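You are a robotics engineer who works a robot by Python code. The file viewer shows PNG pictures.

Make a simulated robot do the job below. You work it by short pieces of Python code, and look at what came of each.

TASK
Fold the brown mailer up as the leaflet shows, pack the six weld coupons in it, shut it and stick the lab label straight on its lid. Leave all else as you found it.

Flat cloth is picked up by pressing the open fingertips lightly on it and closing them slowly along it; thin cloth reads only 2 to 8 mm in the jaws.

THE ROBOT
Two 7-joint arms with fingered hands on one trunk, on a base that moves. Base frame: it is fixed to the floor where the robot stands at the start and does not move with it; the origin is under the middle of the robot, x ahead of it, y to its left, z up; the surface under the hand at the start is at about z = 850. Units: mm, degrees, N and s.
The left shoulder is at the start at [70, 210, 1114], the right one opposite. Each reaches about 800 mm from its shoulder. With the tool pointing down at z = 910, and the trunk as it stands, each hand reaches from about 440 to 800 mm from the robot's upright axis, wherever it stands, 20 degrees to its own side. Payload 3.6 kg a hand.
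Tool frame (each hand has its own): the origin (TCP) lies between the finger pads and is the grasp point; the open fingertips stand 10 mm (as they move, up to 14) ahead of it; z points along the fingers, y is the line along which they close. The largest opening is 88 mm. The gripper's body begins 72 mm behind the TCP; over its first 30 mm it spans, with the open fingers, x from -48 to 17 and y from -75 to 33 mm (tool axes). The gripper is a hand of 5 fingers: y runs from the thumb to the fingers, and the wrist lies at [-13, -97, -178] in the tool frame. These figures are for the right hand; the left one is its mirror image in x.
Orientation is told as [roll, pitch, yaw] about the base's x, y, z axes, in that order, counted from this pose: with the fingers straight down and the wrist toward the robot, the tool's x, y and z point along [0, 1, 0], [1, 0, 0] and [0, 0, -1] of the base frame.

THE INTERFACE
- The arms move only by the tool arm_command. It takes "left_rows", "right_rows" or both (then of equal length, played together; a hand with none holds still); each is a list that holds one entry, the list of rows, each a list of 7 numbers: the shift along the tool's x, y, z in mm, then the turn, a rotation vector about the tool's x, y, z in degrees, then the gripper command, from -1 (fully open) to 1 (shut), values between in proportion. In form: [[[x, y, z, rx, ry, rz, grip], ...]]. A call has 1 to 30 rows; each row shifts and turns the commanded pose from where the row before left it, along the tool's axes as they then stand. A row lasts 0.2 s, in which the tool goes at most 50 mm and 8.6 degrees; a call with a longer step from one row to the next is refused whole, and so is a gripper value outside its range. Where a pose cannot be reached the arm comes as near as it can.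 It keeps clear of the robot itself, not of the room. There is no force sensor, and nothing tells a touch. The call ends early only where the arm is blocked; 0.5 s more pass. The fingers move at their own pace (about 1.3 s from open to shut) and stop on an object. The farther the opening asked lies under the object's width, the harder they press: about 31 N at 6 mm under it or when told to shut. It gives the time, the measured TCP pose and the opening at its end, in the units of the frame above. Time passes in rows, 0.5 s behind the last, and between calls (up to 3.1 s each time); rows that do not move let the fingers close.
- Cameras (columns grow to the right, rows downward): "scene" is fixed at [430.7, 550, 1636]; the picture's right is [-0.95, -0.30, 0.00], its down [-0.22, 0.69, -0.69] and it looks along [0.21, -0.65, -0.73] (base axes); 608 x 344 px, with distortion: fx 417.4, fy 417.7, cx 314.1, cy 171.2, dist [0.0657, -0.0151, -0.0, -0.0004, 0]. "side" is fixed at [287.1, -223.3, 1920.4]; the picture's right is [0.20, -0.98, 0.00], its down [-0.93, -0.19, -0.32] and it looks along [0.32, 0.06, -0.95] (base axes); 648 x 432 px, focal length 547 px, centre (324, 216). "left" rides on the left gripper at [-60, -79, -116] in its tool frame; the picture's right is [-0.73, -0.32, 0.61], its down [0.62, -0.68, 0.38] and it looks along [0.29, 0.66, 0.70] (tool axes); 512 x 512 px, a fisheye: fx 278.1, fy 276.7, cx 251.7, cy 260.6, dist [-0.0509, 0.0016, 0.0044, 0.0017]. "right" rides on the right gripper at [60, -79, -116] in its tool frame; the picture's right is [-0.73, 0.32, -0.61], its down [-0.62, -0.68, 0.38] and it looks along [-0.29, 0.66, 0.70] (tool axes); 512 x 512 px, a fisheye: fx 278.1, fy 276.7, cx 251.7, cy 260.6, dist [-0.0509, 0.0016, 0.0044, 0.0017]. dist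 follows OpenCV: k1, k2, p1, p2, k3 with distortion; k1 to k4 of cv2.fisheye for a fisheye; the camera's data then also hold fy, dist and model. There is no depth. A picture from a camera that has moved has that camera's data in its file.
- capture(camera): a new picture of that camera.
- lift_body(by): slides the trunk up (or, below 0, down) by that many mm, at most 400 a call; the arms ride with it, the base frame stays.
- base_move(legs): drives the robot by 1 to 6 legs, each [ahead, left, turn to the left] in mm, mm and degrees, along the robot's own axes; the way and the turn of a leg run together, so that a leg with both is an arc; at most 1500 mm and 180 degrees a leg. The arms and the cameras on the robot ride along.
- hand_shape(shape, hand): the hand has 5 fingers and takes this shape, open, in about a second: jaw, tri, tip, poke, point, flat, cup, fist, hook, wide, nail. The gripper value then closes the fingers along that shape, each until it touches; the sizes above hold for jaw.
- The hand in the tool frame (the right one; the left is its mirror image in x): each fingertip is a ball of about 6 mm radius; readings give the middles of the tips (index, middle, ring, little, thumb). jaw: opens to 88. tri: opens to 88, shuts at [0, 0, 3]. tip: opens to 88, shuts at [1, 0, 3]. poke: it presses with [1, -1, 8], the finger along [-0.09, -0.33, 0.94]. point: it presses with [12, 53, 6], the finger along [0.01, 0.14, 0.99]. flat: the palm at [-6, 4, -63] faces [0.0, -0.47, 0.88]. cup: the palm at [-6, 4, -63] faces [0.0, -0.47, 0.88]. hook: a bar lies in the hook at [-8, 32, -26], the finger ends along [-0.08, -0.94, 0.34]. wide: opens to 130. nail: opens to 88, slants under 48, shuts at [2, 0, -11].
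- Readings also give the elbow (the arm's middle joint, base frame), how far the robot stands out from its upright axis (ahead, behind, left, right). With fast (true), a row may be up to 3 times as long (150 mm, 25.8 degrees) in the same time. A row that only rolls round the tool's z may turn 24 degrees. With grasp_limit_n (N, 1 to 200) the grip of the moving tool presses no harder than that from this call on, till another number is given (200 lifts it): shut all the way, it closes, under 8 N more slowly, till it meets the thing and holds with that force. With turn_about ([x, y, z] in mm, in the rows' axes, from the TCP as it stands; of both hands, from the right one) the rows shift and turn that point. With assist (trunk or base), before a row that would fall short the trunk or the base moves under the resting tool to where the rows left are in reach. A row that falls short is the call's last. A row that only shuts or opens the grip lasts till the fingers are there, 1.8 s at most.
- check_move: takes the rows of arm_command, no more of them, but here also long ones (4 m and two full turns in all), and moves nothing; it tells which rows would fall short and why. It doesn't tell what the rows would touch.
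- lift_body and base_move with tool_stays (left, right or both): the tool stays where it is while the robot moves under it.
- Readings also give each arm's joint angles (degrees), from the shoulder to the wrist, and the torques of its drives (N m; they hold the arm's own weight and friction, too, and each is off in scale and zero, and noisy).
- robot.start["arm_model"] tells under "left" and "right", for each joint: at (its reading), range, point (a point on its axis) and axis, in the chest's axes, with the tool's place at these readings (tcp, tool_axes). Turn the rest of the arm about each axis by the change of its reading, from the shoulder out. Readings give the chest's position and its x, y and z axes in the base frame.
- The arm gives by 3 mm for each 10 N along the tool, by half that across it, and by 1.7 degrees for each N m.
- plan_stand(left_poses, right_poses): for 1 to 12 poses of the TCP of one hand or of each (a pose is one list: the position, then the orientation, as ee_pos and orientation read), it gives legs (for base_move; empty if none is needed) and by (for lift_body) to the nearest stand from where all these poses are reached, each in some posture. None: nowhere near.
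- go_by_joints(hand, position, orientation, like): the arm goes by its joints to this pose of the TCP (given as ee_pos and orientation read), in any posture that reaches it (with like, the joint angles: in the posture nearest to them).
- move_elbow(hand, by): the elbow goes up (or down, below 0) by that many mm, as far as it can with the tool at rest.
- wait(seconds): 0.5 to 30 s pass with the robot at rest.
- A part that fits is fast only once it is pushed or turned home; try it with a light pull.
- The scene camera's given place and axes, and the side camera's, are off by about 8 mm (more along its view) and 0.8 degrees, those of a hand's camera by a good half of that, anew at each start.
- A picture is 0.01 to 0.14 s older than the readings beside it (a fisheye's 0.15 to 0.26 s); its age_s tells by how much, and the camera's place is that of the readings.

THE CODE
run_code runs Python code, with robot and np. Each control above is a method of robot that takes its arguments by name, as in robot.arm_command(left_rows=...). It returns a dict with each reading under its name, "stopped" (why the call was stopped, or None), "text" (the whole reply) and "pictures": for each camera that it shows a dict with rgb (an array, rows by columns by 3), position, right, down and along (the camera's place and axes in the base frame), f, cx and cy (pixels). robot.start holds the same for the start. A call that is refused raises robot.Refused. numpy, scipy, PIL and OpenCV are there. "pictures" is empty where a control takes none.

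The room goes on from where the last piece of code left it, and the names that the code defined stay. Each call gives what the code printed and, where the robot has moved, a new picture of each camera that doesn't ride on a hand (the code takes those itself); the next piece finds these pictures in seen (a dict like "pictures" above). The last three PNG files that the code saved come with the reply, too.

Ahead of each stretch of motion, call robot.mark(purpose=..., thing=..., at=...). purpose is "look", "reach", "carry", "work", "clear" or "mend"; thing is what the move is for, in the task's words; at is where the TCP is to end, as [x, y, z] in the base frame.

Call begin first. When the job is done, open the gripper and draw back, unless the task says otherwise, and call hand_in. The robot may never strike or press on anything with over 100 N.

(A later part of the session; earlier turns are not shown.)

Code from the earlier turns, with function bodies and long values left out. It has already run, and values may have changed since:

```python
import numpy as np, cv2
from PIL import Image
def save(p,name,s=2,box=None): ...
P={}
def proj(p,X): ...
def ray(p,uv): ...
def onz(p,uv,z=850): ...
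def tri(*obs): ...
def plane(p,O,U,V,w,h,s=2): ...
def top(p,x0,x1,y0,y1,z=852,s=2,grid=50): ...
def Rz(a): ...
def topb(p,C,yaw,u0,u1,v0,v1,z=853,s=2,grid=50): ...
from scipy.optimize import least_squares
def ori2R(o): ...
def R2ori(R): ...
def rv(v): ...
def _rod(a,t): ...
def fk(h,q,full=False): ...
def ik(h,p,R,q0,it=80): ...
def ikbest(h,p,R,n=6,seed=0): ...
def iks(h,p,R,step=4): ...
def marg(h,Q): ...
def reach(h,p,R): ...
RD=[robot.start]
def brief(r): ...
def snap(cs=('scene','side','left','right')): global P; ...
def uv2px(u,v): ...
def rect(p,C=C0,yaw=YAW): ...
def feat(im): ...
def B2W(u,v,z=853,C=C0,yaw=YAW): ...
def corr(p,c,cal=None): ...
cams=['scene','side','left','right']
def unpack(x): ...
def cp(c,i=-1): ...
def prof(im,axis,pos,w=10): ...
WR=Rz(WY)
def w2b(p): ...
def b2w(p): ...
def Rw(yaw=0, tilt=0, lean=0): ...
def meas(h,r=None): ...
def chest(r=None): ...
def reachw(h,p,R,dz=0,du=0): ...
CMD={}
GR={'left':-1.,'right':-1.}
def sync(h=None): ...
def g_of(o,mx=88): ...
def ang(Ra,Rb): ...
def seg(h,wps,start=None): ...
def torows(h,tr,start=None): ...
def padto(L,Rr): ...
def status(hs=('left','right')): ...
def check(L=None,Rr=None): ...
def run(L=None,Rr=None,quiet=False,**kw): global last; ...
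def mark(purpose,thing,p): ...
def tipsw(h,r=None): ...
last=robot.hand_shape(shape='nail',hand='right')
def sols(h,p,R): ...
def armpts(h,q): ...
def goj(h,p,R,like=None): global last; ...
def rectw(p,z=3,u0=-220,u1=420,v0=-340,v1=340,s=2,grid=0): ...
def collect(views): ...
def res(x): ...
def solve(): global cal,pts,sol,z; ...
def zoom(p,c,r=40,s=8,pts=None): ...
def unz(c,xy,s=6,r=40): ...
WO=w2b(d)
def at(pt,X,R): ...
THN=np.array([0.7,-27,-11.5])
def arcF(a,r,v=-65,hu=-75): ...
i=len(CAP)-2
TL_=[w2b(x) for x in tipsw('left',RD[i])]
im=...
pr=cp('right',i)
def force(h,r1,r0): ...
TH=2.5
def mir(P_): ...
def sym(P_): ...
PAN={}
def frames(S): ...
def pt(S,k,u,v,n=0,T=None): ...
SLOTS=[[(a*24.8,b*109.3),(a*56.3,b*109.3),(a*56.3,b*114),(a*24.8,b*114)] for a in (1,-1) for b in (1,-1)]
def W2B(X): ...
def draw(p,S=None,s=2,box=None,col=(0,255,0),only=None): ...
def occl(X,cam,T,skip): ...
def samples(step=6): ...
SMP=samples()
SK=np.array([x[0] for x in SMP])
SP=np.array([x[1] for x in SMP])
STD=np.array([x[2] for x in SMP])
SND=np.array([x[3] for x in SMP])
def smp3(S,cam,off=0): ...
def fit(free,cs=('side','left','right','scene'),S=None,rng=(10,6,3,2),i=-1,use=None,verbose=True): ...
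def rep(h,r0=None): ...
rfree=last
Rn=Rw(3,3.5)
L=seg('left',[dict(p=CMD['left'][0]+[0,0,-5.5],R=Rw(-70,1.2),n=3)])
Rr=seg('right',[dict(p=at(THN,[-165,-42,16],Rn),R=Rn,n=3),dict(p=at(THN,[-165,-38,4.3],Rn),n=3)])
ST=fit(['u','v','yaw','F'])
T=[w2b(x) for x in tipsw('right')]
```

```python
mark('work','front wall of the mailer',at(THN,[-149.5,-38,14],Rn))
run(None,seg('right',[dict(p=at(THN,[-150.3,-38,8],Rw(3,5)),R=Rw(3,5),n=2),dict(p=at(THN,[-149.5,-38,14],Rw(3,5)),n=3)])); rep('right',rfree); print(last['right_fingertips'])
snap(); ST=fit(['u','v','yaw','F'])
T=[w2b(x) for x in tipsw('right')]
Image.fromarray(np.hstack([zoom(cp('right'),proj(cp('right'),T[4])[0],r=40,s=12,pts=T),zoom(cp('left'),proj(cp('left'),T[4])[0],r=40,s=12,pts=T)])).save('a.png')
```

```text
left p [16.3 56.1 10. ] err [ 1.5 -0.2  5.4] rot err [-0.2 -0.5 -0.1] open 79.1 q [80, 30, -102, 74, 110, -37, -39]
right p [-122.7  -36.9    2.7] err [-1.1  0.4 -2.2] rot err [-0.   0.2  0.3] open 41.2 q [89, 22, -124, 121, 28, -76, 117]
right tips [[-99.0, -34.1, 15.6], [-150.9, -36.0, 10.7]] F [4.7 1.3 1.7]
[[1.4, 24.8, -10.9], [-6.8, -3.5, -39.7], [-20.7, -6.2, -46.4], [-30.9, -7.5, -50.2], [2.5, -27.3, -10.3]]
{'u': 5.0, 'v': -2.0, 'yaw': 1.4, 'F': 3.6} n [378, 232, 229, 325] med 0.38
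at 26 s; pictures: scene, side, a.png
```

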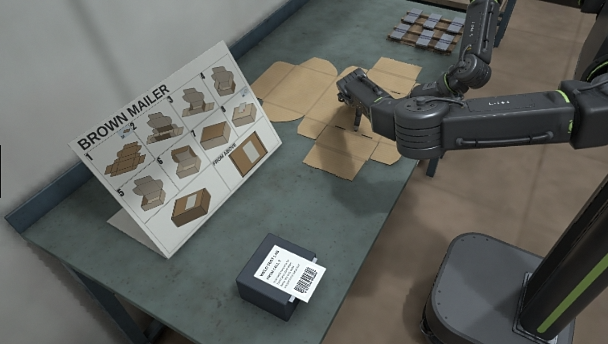

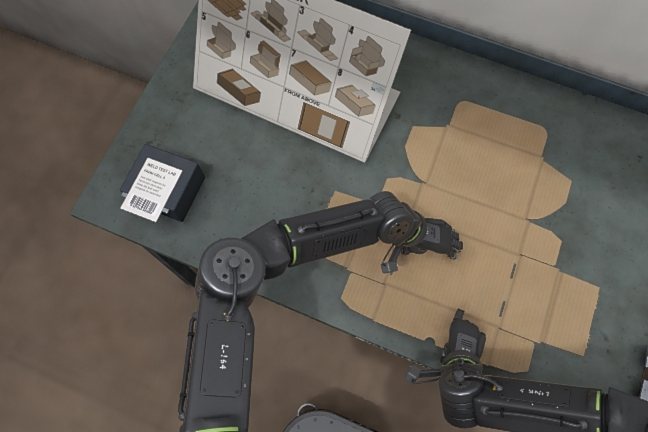

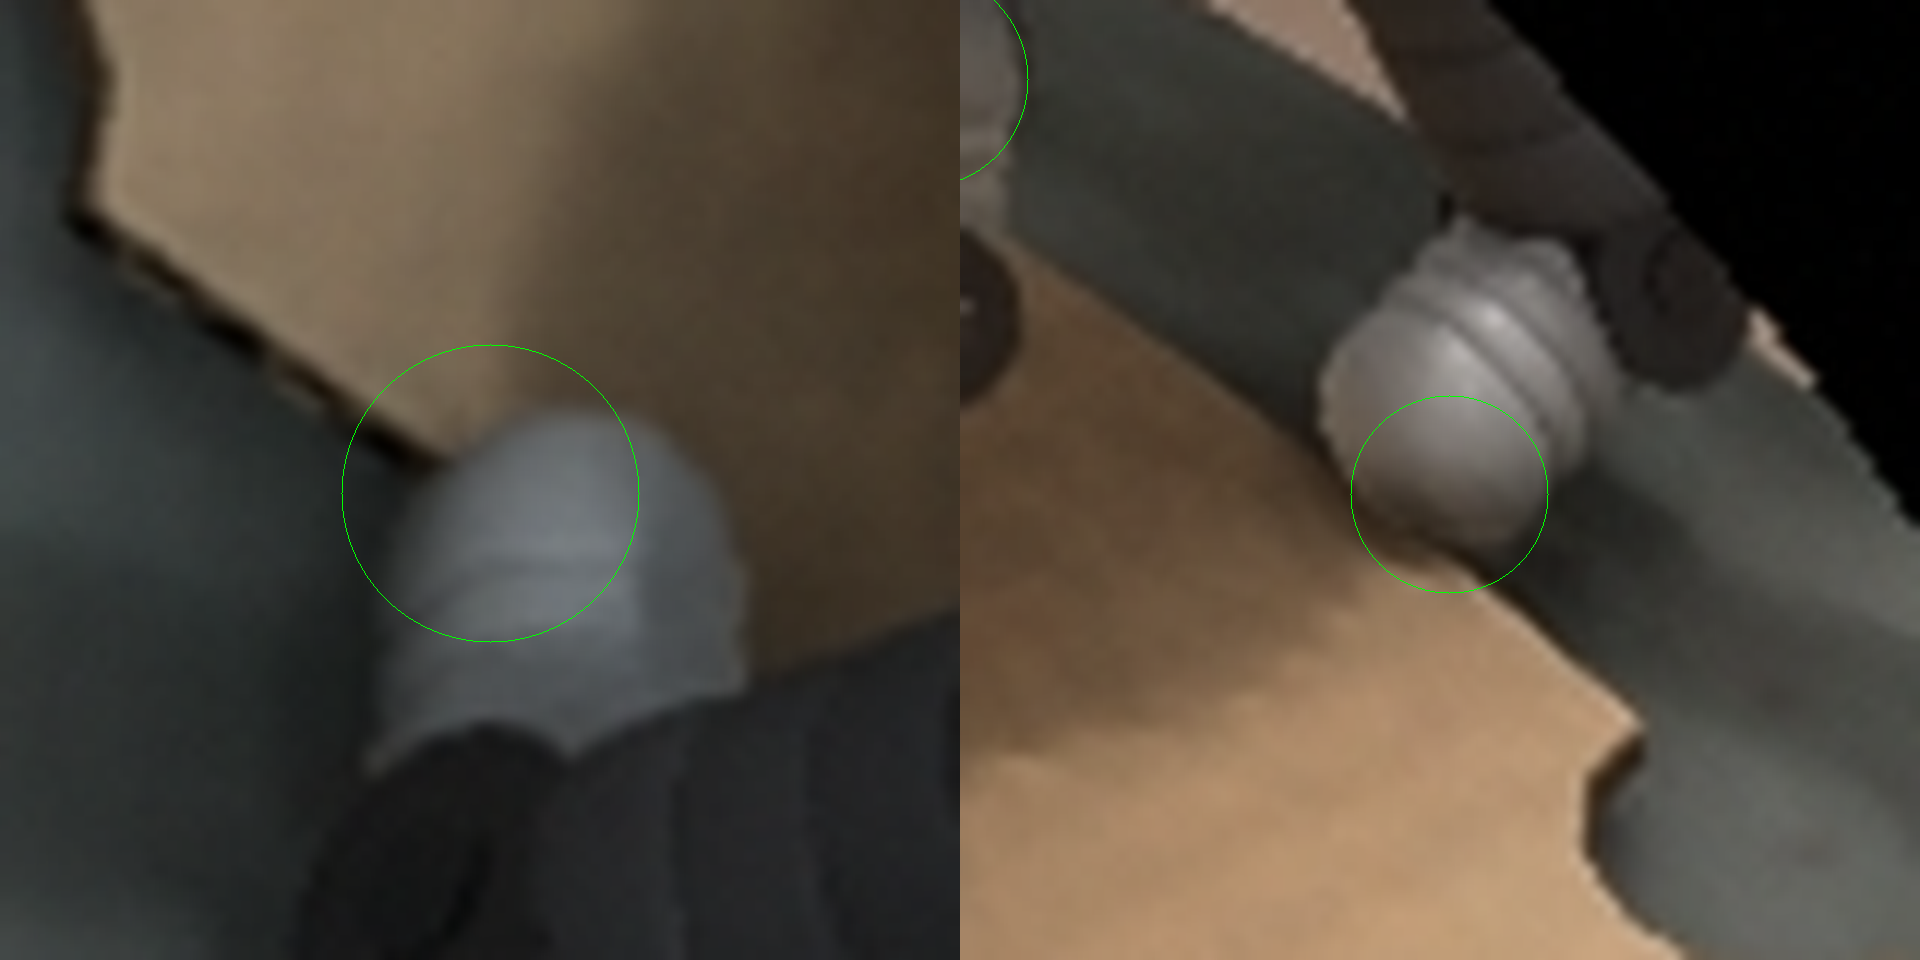

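```python
NT=THN+np.array([0,3,6.])
Rn=Rw(3,5)
def arcF(a,r,v=-38,hu=-70.9): return np.array([hu-r*np.cos(np.radians(a)),v,1.5+r*np.sin(np.radians(a))])
print(CMD['right'][0]+Rn@NT)
mark('work','front wall of the mailer',at(NT,arcF(45,74),Rn))
run(None,seg('right',[dict(p=at(NT,arcF(a,r),Rn),n=1) for a,r in ((9,75.4),(14,75.2),(20,75),(26,74.7),(32,74.4),(38,74.2),(45,74))])); rep('right',rfree)
snap(); ST['F']=40; ST=fit(['u','v','yaw','F','eFL','eFR'],rng=(15,10,6,3,2))
Image.fromarray(np.hstack([draw(cp('left')),draw(cp('right'))])).save('a.png')
```

```text
[-145.99329386  -37.81622132    8.28429904]
left p [15.6 55.7 10.2] err [ 0.8 -0.5  5.6] rot err [-0.3 -0.4  0. ] open 78.8 q [79, 30, -102, 74, 110, -37, -40]
right p [-97.9 -36.3  51.8] err [0.9 1.1 1.4] rot err [-0.   0.2  0.2] open 40.1 q [94, 24, -120, 120, 35, -74, 112]
right tips [[-74.2, -33.5, 64.7], [-126.1, -38.7, 60.7]] F [-0.3  0.3  1.1]
{'u': 6.3, 'v': -1.4, 'yaw': 1.7, 'F': 27.9, 'eFL': -4.2, 'eFR': -3.9} n [328, 154, 183, 287] med 0.41
at 28 s; pictures: scene, side
```

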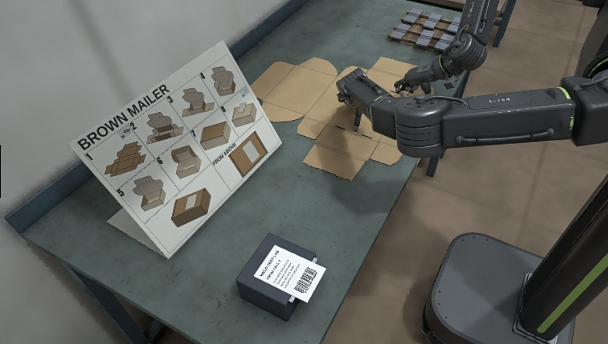

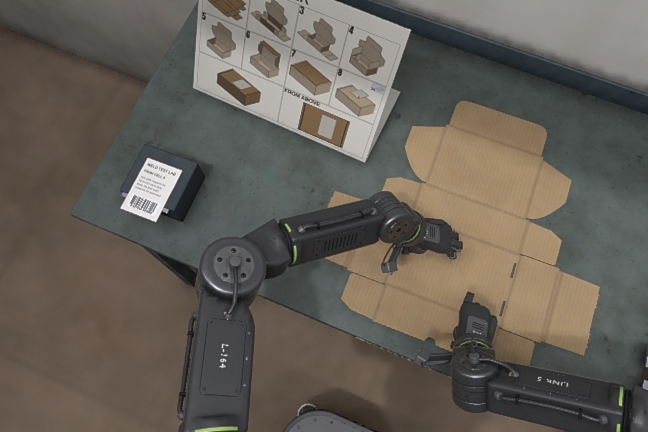

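```python
for f0 in (0,8,16):
    S=dict(ST); S.update(F=f0,eFL=0,eFR=0); S=fit(['u','v','yaw','F'],S=S)
    if f0==0: ST=S
Image.fromarray(np.hstack([draw(cp('left')),draw(cp('right'))])).save('ab.png')
```

```text
{'u': 6.3, 'v': -1.4, 'yaw': 1.7, 'F': 1.2} n [366, 188, 237, 306] med 0.4
{'u': 6.3, 'v': -1.4, 'yaw': 1.7, 'F': 1.2} n [364, 191, 240, 308] med 0.38
{'u': 6.3, 'v': -1.4, 'yaw': 1.7, 'F': 1.2} n [366, 191, 236, 307] med 0.38
at 28 s; pictures: none, as the robot has not moved
```

View /workdir/runs/start0/ab.png

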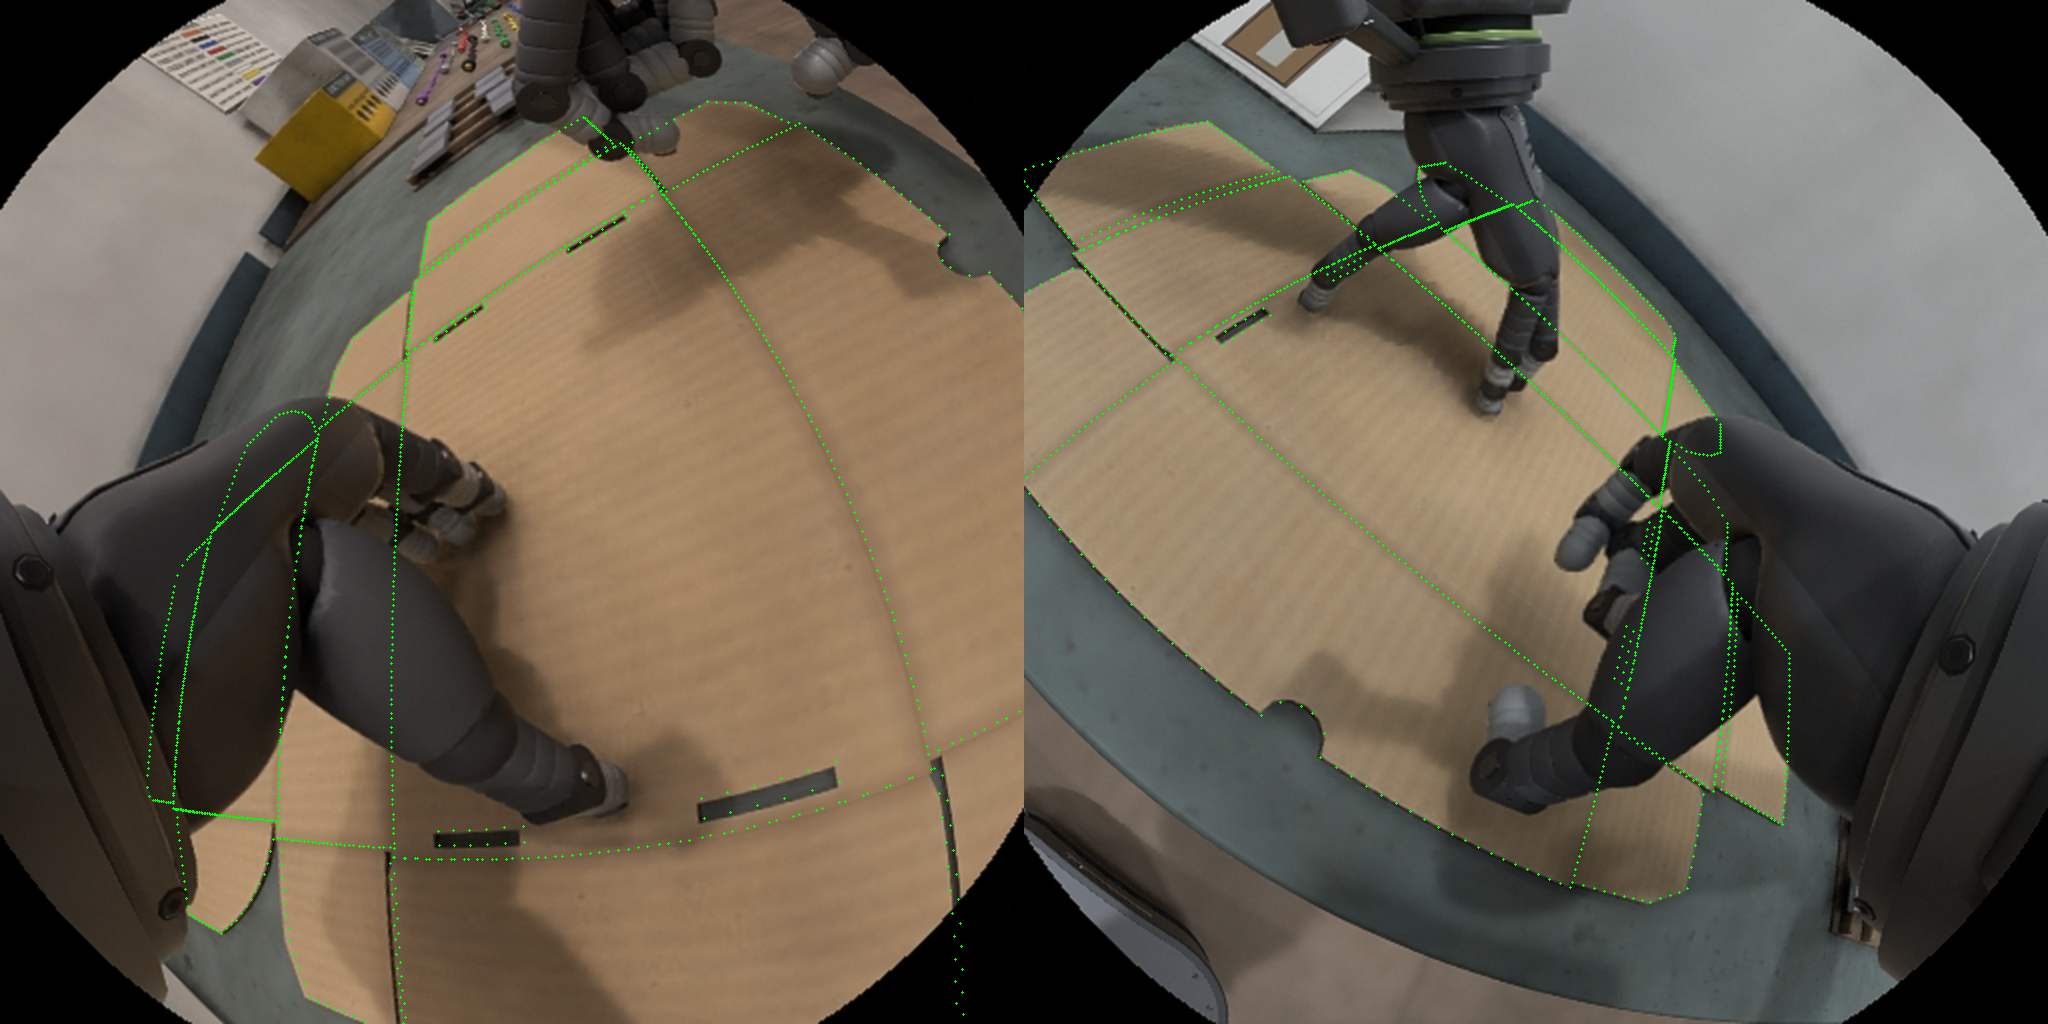

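```python
def swing(p,R,c,axis,angs,feed=None,g=None,h='right'):
    axis=np.asarray(axis,float)/np.linalg.norm(axis); out=[]
    for j,a in enumerate(angs):
        M=rv(axis*a); f=np.zeros(3) if feed is None else np.asarray(feed[j],float)
        out.append((c+M@(p+f-c),M@R,GR[h] if g is None else g))
    return out
def go(h,wps,tr=None):
    tr=tr or []; return tr+seg(h,wps,tr[-1] if tr else None)
Rb=Rz(ST['yaw']); Rn=Rw(ST['yaw'],4.5)
e=pt(ST,'F',-155,-24); print(e); hc=pt(ST,'floor',-76.8,-24)
p1=at(THN,[e[0]+2.5,e[1],5],Rn)
Rr=go('right',[dict(p=at(THN,[e[0]-13,e[1]-2,25],Rn),R=Rn,n=3),dict(p=at(THN,[e[0]-12,e[1],5],Rn),n=3),dict(p=p1,v=3.7)])
L=seg('left',[dict(p=CMD['left'][0]+[0,0,-1.5],n=2)])
mark('mend','front wall of the mailer',p1)
run(L,Rr); rep('right',rfree); print(last['right_fingertips'])
snap(); ST=fit(['u','v','yaw','F'])
hc=pt(ST,'floor',-76.8,-24)
angs=[2,4,6.5,9,12,16]
Rr=swing(p1,Rn,hc,Rb@[0,1,0],angs,feed=[[f,0,0] for f in (.4,.8,1.1,1.3,1.5,1.5)])
mark('work','front wall of the mailer',Rr[-1][0])
run(None,Rr); rep('right',rfree); print(last['right_fingertips'])
snap(); S=dict(ST); S['F']=12; ST=fit(['u','v','yaw','F'],S=S,rng=(15,10,6,3,2))
T=[w2b(x) for x in tipsw('right')]
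Image.fromarray(np.hstack([zoom(cp('right'),proj(cp('right'),T[4])[0],r=80,s=6,pts=T),zoom(cp('left'),proj(cp('left'),T[4])[0],r=60,s=8,pts=T)])).save('a.png')
```

```text
[-147.86836632  -29.91300858    2.91626676]
left p [15.3 56.7  9.7] err [0.5 0.4 6.6] rot err [ 0.1 -0.4 -0.1] open 78.2 q [79, 29, -102, 73, 110, -37, -40]
right p [-120.9  -29.2   -3.4] err [-3.3  0.6  0.9] rot err [-0.2  0.4  0.2] open 40.7 q [90, 18, -126, 117, 30, -75, 120]
right tips [[-97.0, -27.0, 9.2], [-150.8, -29.6, 4.8]] F [10.7  1.4 -6. ]
[[1.4, 24.8, -10.9], [-6.8, -3.5, -39.7], [-20.7, -6.2, -46.4], [-30.9, -7.5, -50.2], [0.6, -29.3, -10.3]]
{'u': 6.8, 'v': -1.8, 'yaw': 1.9, 'F': 0.8} n [381, 173, 221, 323] med 0.39
left p [16.4 55.5 10.2] err [ 1.6 -0.8  7.1] rot err [-0.1 -0.6 -0.1] open 79.5 q [78, 29, -102, 73, 110, -37, -40]
right p [-115.9  -29.7    9. ] err [-0.1  0.1  0.2] rot err [ 0.  -0.3  0.3] open 40.2 q [93, 20, -122, 110, 52, -64, 104]
right tips [[-88.7, -29.2, 13.8], [-140.6, -30.6, 25.0]] F [-1.5 -0.3  3.1]
[[-0.4, 25.7, -10.0], [-6.8, -3.5, -39.7], [-20.7, -6.2, -46.4], [-30.9, -7.5, -50.2], [-0.1, -27.4, -10.9]]
{'u': 10.2, 'v': -2.0, 'yaw': 3.0, 'F': 0.4} n [357, 202, 238, 305] med 0.39
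at 33 s; pictures: scene, side, a.png
```

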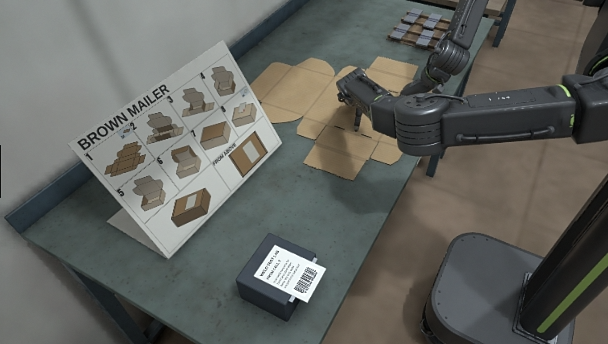

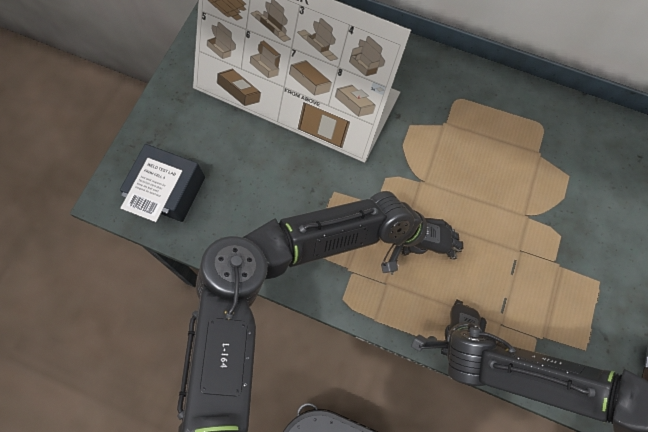

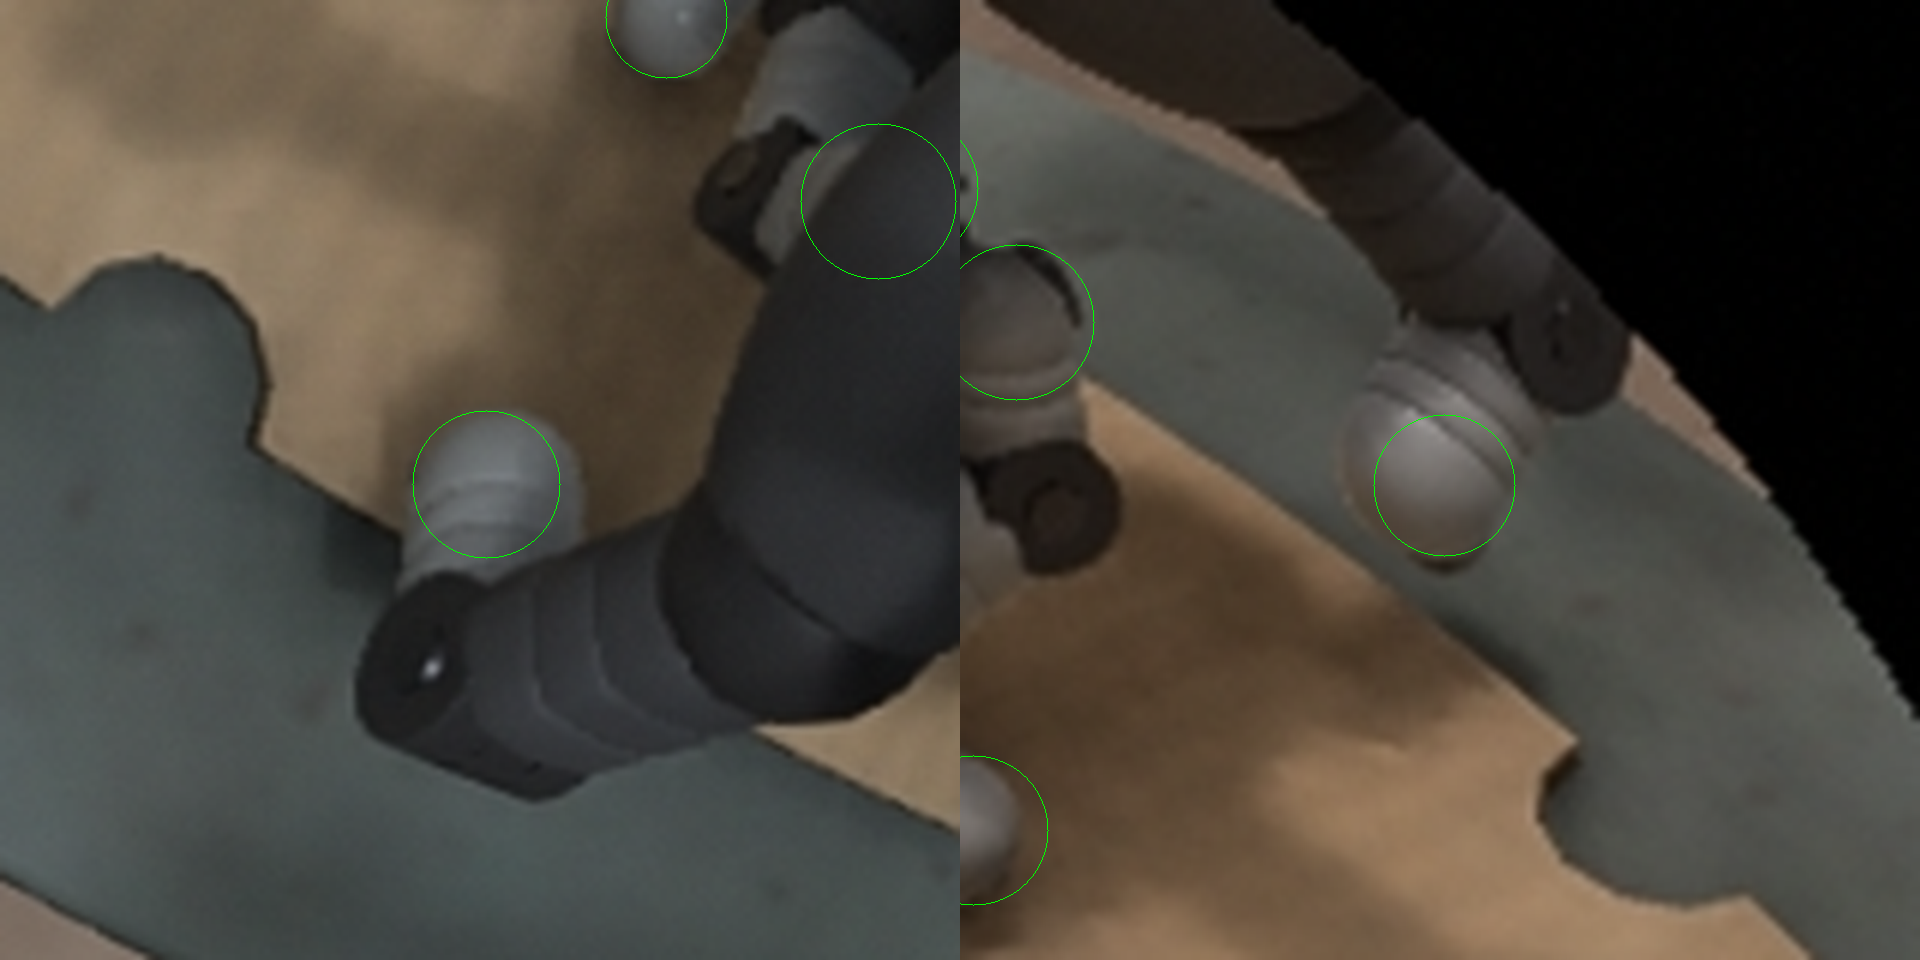

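```python
def caps(a,b,r0,r1,n=None):
    a,b=np.array(a,float),np.array(b,float); n=n or max(2,int(np.linalg.norm(a-b)/(0.7*min(r0,r1)))+1)
    return [np.r_[a+(b-a)*t,r0+(r1-r0)*t] for t in np.linspace(0,1,n)]
MCP=np.array([[9,22,-62],[-8,24,-63],[-24,21,-65],[-38,15,-70.]]); TB=np.array([2,-33,-83.])
def chain(base,tip,L1,L2,bend):
    d=tip-base; n=np.linalg.norm(d); e=d/n; b=bend-e*(bend@e); b/=np.linalg.norm(b)
    if n>=L1+L2: return base+e*n*L1/(L1+L2)
    a=(L1**2-L2**2+n*n)/(2*n); return base+e*a+b*np.sqrt(max(0,L1**2-a*a))
def hand(h,tips):
    t=np.array(tips,float)*([-1,1,1] if h=='left' else 1); S=[]
    S+=[np.r_[-13,-97,-178,48]]+caps([-13,-78,-153],[-13,-66,-137],38,38,2)
    for x in (-31,-14,3): S+=caps([x,-45,-108],[x,14,-67],17,14)
    S+=[np.r_[66,-91,-129,24]]+caps([60,-88,-130],[15,-70,-135],9,9)
    for k in range(4):
        L1,L2=((38,38),(40,40),(38,38),(32,33))[k]; m=chain(MCP[k],t[k],L1,L2,np.array([0,1,.6])); m2=chain(m,t[k],L2*.58,L2*.5,np.array([0,1,.9]))
        S+=caps(MCP[k],m,9,8)+caps(m,m2,7.5,6.5)+caps(m2,t[k],6.5,6.2)
    hook=t[4][2]<-7 and t[4][1]>-35
    m=t[4]+[0,-18,-3] if hook else t[4]+(TB-t[4])/np.linalg.norm(TB-t[4])*16
    mid=(TB+m)/2+[0,-3,0]
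    S+=caps(TB,mid,15,12)+caps(mid,m,10,8)+caps(m,t[4],8,7)
    S=np.array(S)
    if h=='left': S[:,0]*=-1
    return S
def handw(h,p,R,tips=None):
    S=hand(h,tips if tips is not None else last[h+'_fingertips']); return np.c_[p+S[:,:3]@R.T,S[:,3]]
def drawh(im,p,Sp,s=2,box=(0,0),col=(255,255,0)):
    XB=W2B(Sp[:,:3]); q=(proj(p,XB)-box[:2]+.5)*s; d=np.linalg.norm(XB-p['position'],axis=1)
    for a,r,dd in zip(q,Sp[:,3],d): cv2.circle(im,(int(a[0]),int(a[1])),int(r/dd*p['f']*s),col,1)
    return im
k=2; HL=handw('left',*meas('left',RD[k]),RD[k]['left_fingertips'])
a=drawh(draw(cp('right',k),s=4,box=(130,0,330,230),col=None),cp('right',k),HL,4,(130,0))
HL=handw('left',*meas('left')); HR=handw('right',*meas('right'))
b=drawh(draw(cp('left'),s=4,box=(250,0,490,230),col=None),cp('left'),HR,4,(250,0))
Image.fromarray(np.hstack([a,b])).save('a.png')
c=drawh(draw(cp('side'),s=5,box=(350,170,550,400),col=None),cp('side'),np.vstack([HL,HR]),5,(350,170))
Image.fromarray(c).save('b.png')
for du in (0,-40):
  for yaw in (0,20,35):
    R=Rw(yaw,22); print(du,yaw,reachw('right',at(THN,[-150,-60,-9],R),R,0,du))
```

```text
0 0 (22, array([-10.,   2., -30., 120., -33., -58.,  32.]))
0 20 (21, array([ 20.,  37., -62., 122., -13., -59.,  59.]))
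0 35 (23, array([  74.,   41., -122.,  121.,  -17.,  -50.,  101.]))
-40 0 (21, array([ -2.,   3., -30., 114., -29., -60.,  34.]))
-40 20 (28, array([  1.,  14., -30., 115.,  -3., -52.,  18.]))
-40 35 (30, array([  71.,   41., -114.,  114.,  -12.,  -42.,   95.]))
at 33 s; pictures: a.png, b.png
```

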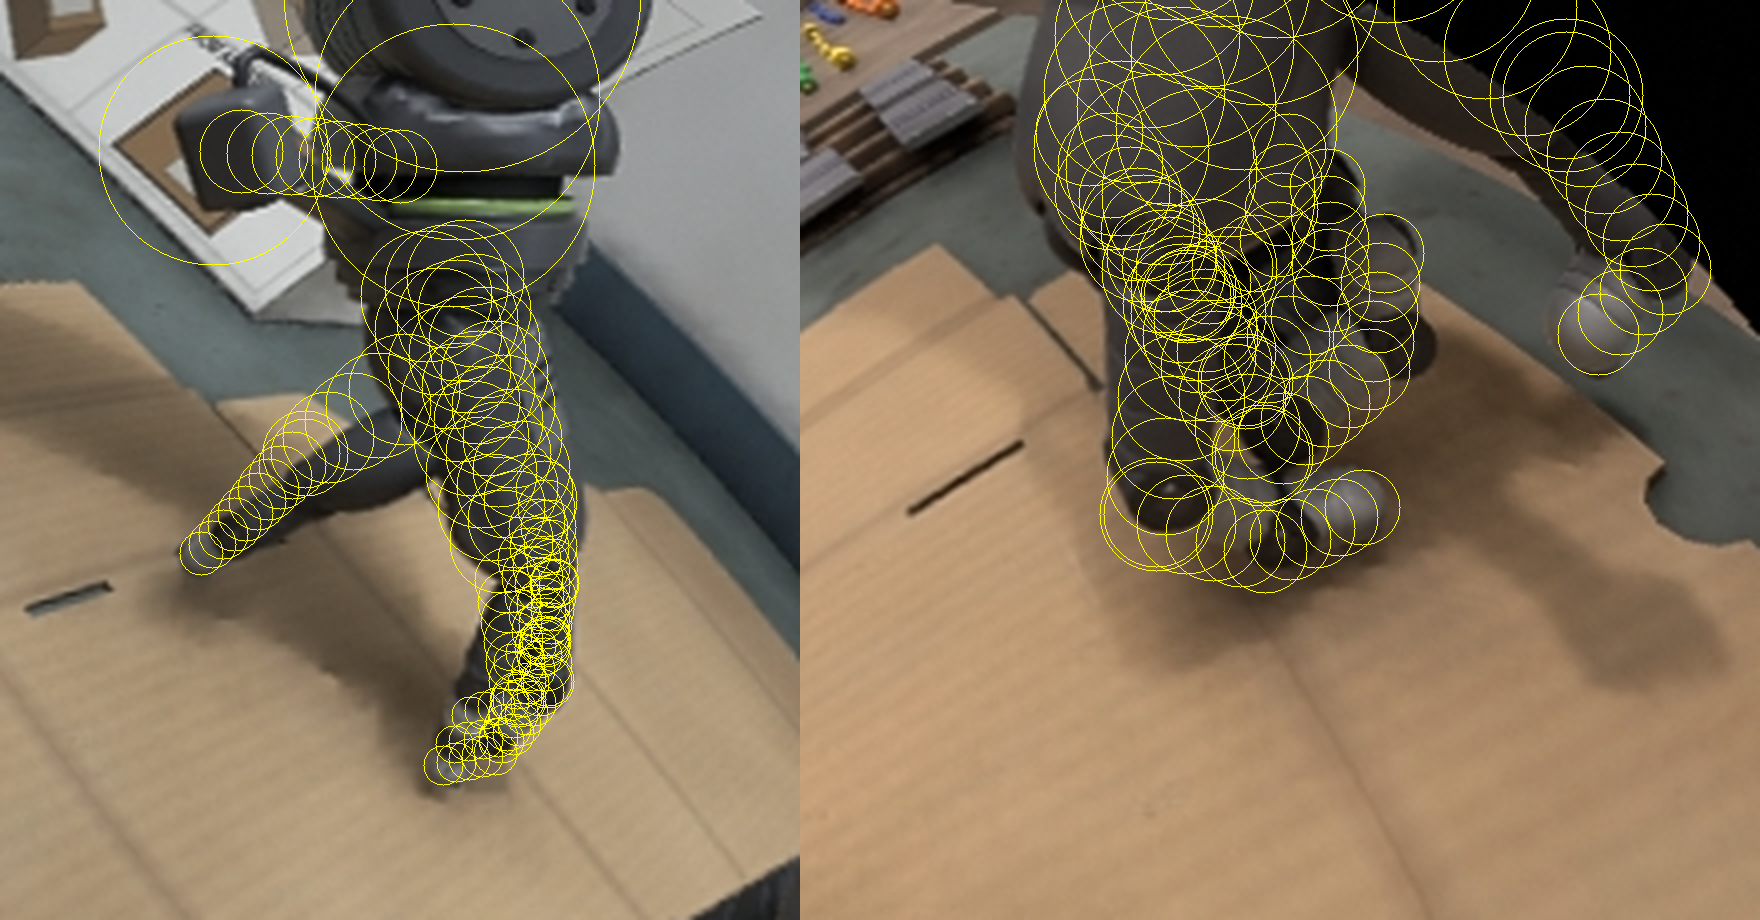

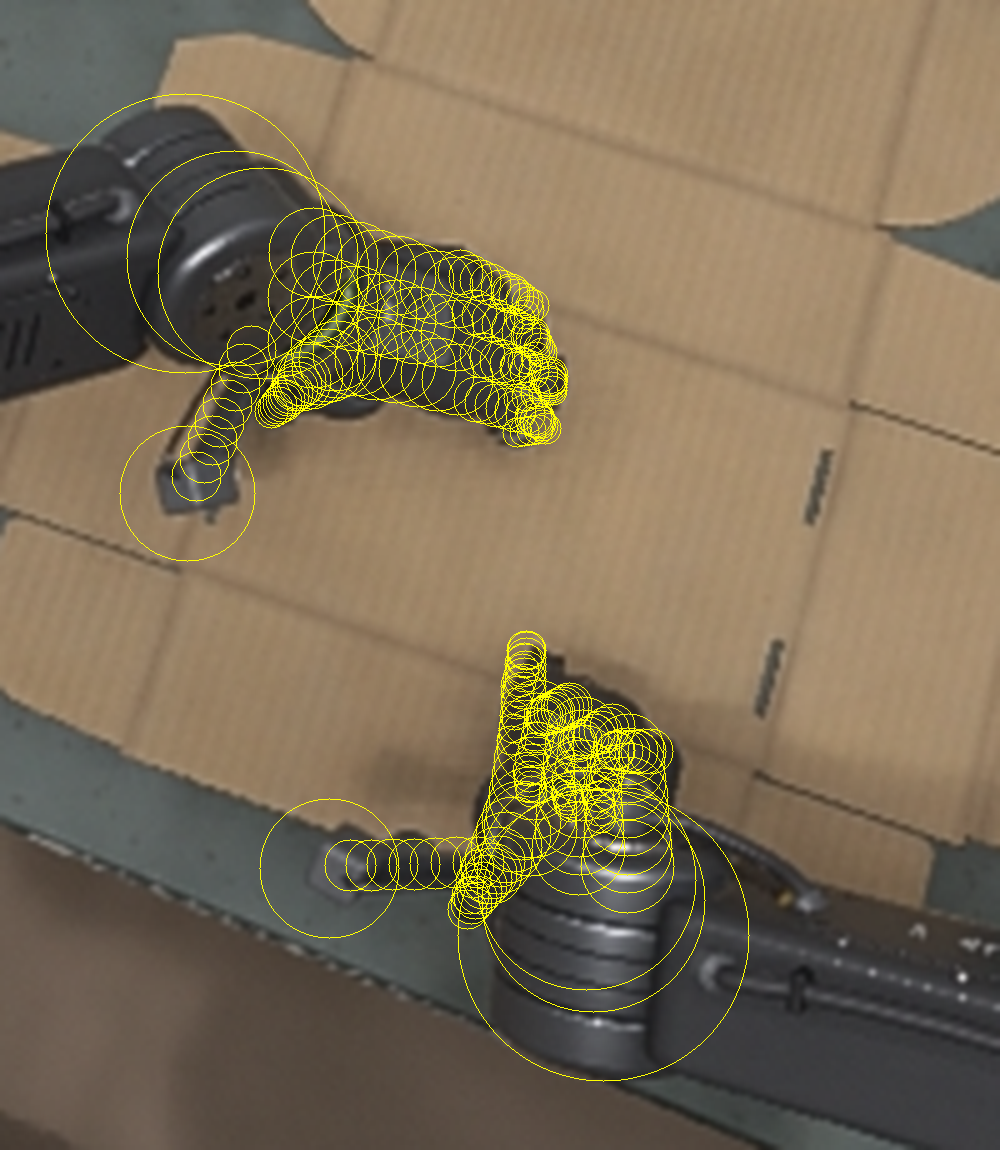

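```python
TB=np.array([2,-20,-72.])
def hand(h,tips):
    t=np.array(tips,float)*([-1,1,1] if h=='left' else 1); S=[]
    S+=[np.r_[-13,-97,-178,46]]+caps([-13,-78,-153],[-13,-66,-137],38,36,2)
    ax=np.array([0,.605,.796]); e2=np.array([0,.796,-.605])
    for a in np.arange(0,360,36): S.append(np.r_[np.array([-13,-54,-121])+25*(np.cos(np.radians(a))*np.array([1,0,0])+np.sin(np.radians(a))*e2),9])
    for x in (-30,-14,2): S+=caps([x*.8-2,-42,-104],[x,14,-67],17,15)
    S+=[np.r_[64,-87,-125,17]]+caps([60,-85,-126],[15,-65,-128],7,7)
    for k in range(4):
        L1,L2=((37,38),(39,39),(38,37),(32,33))[k]; m=chain(MCP[k],t[k],L1,L2,np.array([0,1,.6])); m2=chain(m,t[k],L2*.58,L2*.47,np.array([0,1,.9]))
        S+=caps(MCP[k],m,9,8)+caps(m,m2,7.5,6.5)+caps(m2,t[k],6.5,6.2)
    hook=t[4][2]<-7 and t[4][1]>-35
    m=t[4]+[0,-18,-4] if hook else t[4]+(TB-t[4])/np.linalg.norm(TB-t[4])*16
    mid=(TB+m)/2+[0,-2,0]
    S+=caps(TB,mid,15,12)+caps(mid,m,10,8)+caps(m,t[4],8,7.3)
    S=np.array(S)
    if h=='left': S[:,0]*=-1
    return S
Rh=Rw(18,22)
e=pt(ST,'F',-155,-55)
Rr=go('right',[dict(p=at(THN,[e[0]-8,-50,42],Rw(8,0)),R=Rw(8,0),n=2),dict(p=at(THN,[e[0]-18,-60,25],Rh),R=Rh,n=4)])
pl_,Rl_=CMD['left']
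L=go('left',[dict(p=pl_+[0,0,3],n=2),dict(R=Rz(-3.3)@Rl_,n=3)])
check(L,Rr)
mark('carry','brown mailer',pl_+[-150,0,3])
run(L,Rr); rep('left',RD[2])
def base(legs,**kw):
    global last
    c0,A0=chest(); m0={h:meas(h) for h in CMD}; last=robot.base_move(legs=legs,**kw); c1,A1=chest()
    y=np.degrees(np.arctan2(A1[1,0],A1[0,0])-np.arctan2(A0[1,0],A0[0,0])); M=Rz(y); a,b=b2w(c0),b2w(c1); b[2]=a[2]
    for h in CMD:
        if kw.get('tool_stays') not in (h,'both'): CMD[h]=(b+M@(CMD[h][0]-a),M@CMD[h][1])
    print(last['stopped'],'chest',b2w(c1).round(1),'turn',round(y,2)); status()
base([[-150,0,0]])
snap(); S=dict(ST); S.update(u=ST['u']-150,yaw=0,F=0); ST=fit(['u','v','yaw'],S=S,rng=(20,15,10,6,3,2)); ST=fit(['u','v','yaw','F'])
Image.fromarray(np.hstack([draw(cp('left'),s=1.8),draw(cp('right'),s=1.8)])).save('a.png')
```

```text
every row is in reach
left fingertips at the last pose, as now bent (base frame): [[600.0, -422.0, 855.0], [614.0, -422.0, 854.0], [628.0, -420.0, 857.0], [640.0, -417.0, 873.0], [595.0, -324.0, 855.0]]
right fingertips at the last pose, as now bent (base frame): [[457.0, -446.0, 894.0], [420.0, -458.0, 910.0], [416.0, -472.0, 916.0], [415.0, -482.0, 920.0], [407.0, -452.0, 875.0]]
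left p [16.2 56.4 10.9] err [1.4 0.1 4.8] rot err [-0.6 -0.8  0.1] open 77.5 q [78, 29, -100, 72, 112, -39, -45]
right p [-131.6  -50.8   25.5] err [-0.   0.8  1. ] rot err [-0.1 -0.  -0. ] open 40.2 q [86, 30, -131, 129, -5, -76, 116]
left tips [[26.4, 7.5, 10.0], [2.5, 101.6, 8.1]] F [ -2.8   0.5 -12.6]
None chest [-710.9   -6.2  348.3] turn -0.12
left p [-135.5   54.7   10.1] err [-1.1 -0.9  4. ] rot err [-0.1 -0.2 -0.3] open 77.6 q [77, 29, -100, 72, 112, -40, -46]
right p [-279.4  -51.3   24.5] err [1.6 0.7 0. ] rot err [-0.   0.   0.1] open 40.2 q [86, 30, -131, 129, -5, -76, 116]
{'u': -148.4, 'v': 0.9, 'yaw': 2.8} n [24, 46, 12, 41] med 0.57
{'u': -148.4, 'v': 0.9, 'yaw': 2.8, 'F': -8.6} n [23, 47, 15, 42] med 0.57
at 40 s; pictures: scene, side, a.png
```

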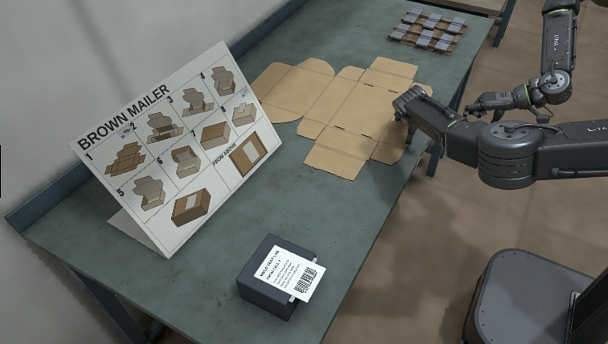

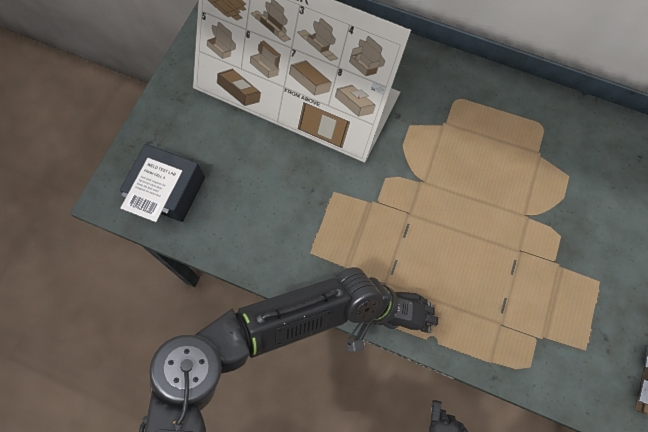

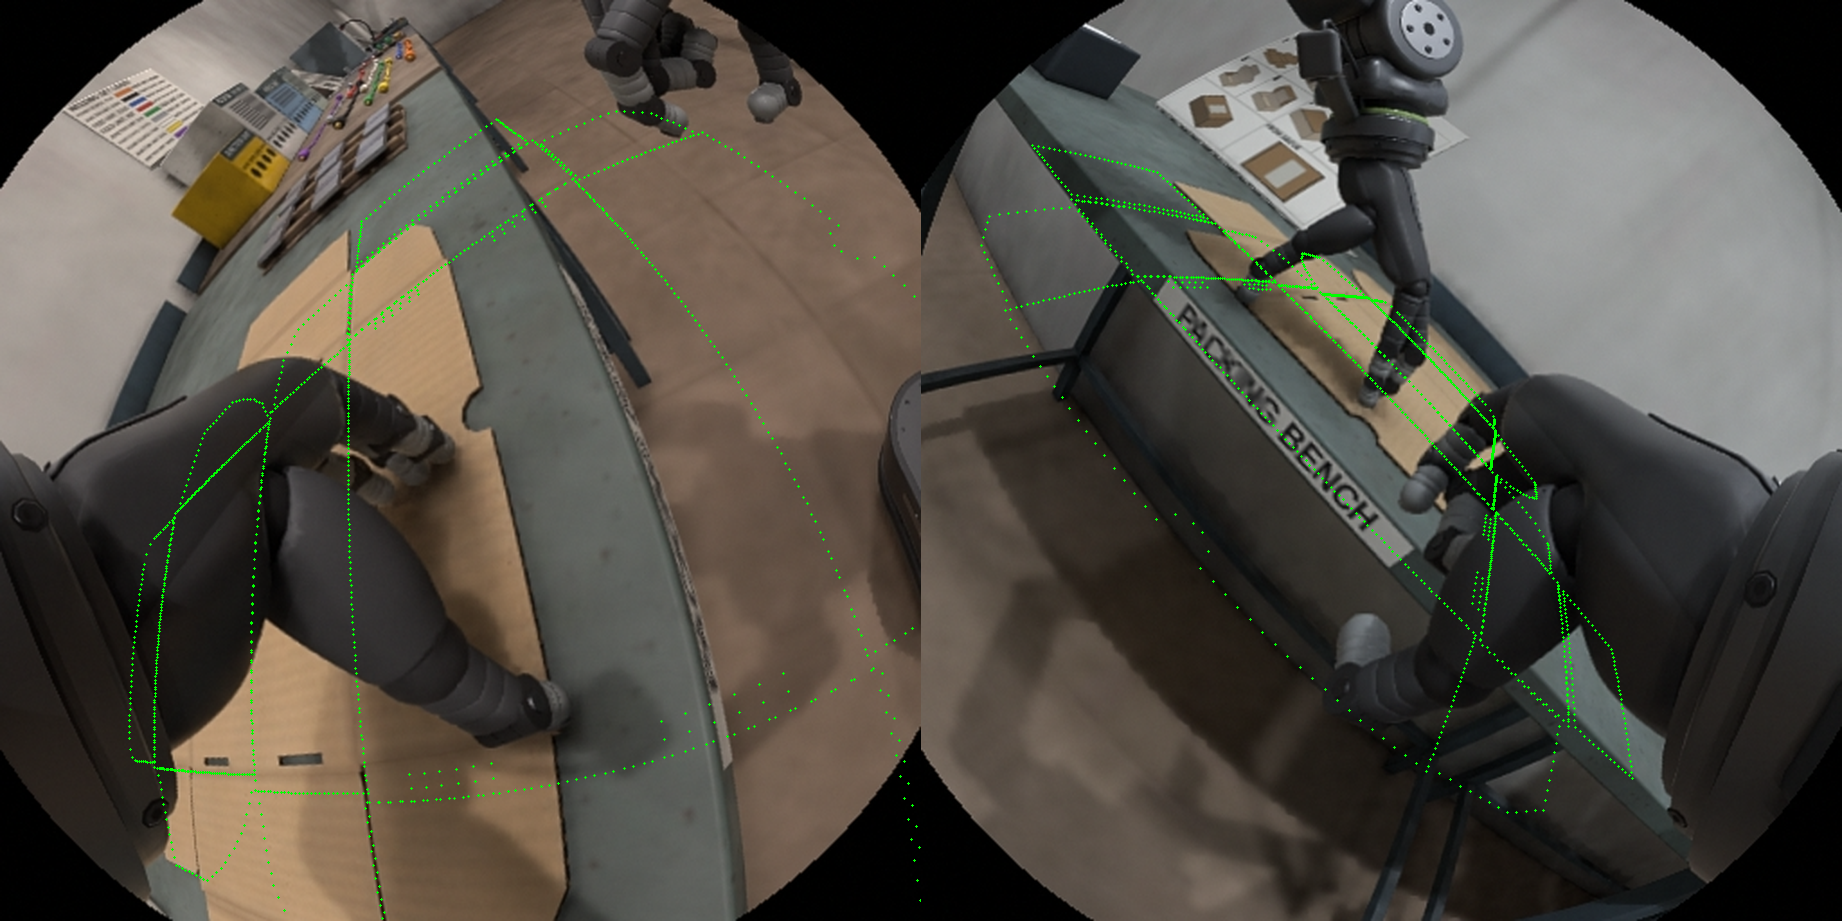

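```python
S=dict(ST); S.update(u=10,v=-2,yaw=3,F=0); ST=fit(['u','v','yaw'],S=S)
rep('left',RD[2]); print(last['left_fingertips'],last['left_joint torques'],RD[2]['left_joint torques'])
T=[w2b(x) for x in tipsw('left')]
Image.fromarray(np.hstack([zoom(cp('right'),proj(cp('right'),T[0])[0],r=30,s=10,pts=T),zoom(cp('right'),proj(cp('right'),T[4])[0],r=30,s=10,pts=T),zoom(cp('left'),proj(cp('left'),T[1])[0],r=50,s=6,pts=T)])).save('a.png')
```

```text
{'u': 9.8, 'v': -1.7, 'yaw': 3.0} n [409, 188, 177, 364] med 0.37
left tips [[-125.9, 5.7, 8.7], [-150.7, 100.6, 8.7]] F [  4.2   0.7 -12.5]
[[-4.4, 49.7, 2.6], [8.4, 49.3, 2.6], [22.2, 49.1, 0.1], [36.9, 48.1, -16.5], [-1.7, -48.3, 0.2]] [10.88, 1.63, 1.52, -1.39, -1.01, 0.26, -0.09] [15.22, 0.43, 5.75, 0.4, 0.21, 0.4, 0.05]
at 40 s; pictures: a.png
```

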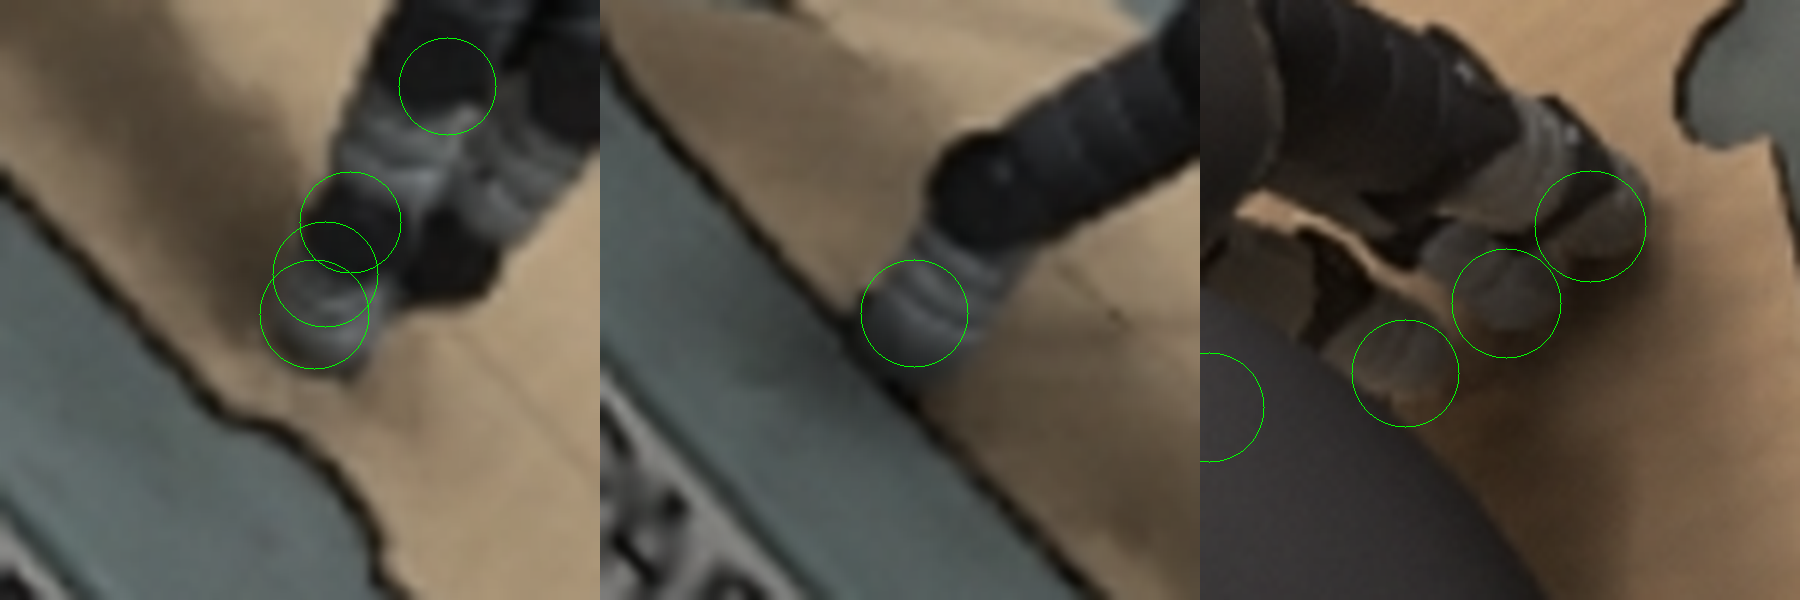

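```python
def shape(h,s):
    global last
    last=robot.hand_shape(shape=s,hand=h); GR[h]=-1.; print(h,s,last[h+'_fingertips'],last[h+'_opening'])
mark('mend','brown mailer',[-90,40,45])
run(seg('left',[dict(p=CMD['left'][0]+[0,0,22],n=1),dict(p=[-95,40,45],R=Rw(-35,-5),n=5)]))
shape('left','flat'); lfree=last
snap(); save(P['right'],'r.png',2)
```

```text
left p [-95.2  37.1  47.7] err [-0.2 -2.9  2.7] rot err [-0.4 -0.2 -0.7] open 83.1 q [94, 20, -118, 76, 86, -34, 26]
right p [-278.   -51.6   24.2] err [ 3.   0.4 -0.3] rot err [-0.   0.   0.1] open 40.2 q [86, 30, -131, 130, -5, -76, 116]
left flat [[-8.9, 78.3, -17.3], [9.6, 85.5, -12.7], [26.8, 77.8, -14.8], [44.7, 60.9, -26.5], [-40.2, 45.2, -39.0]] 0.1
at 43 s; pictures: scene, side, r.png
```

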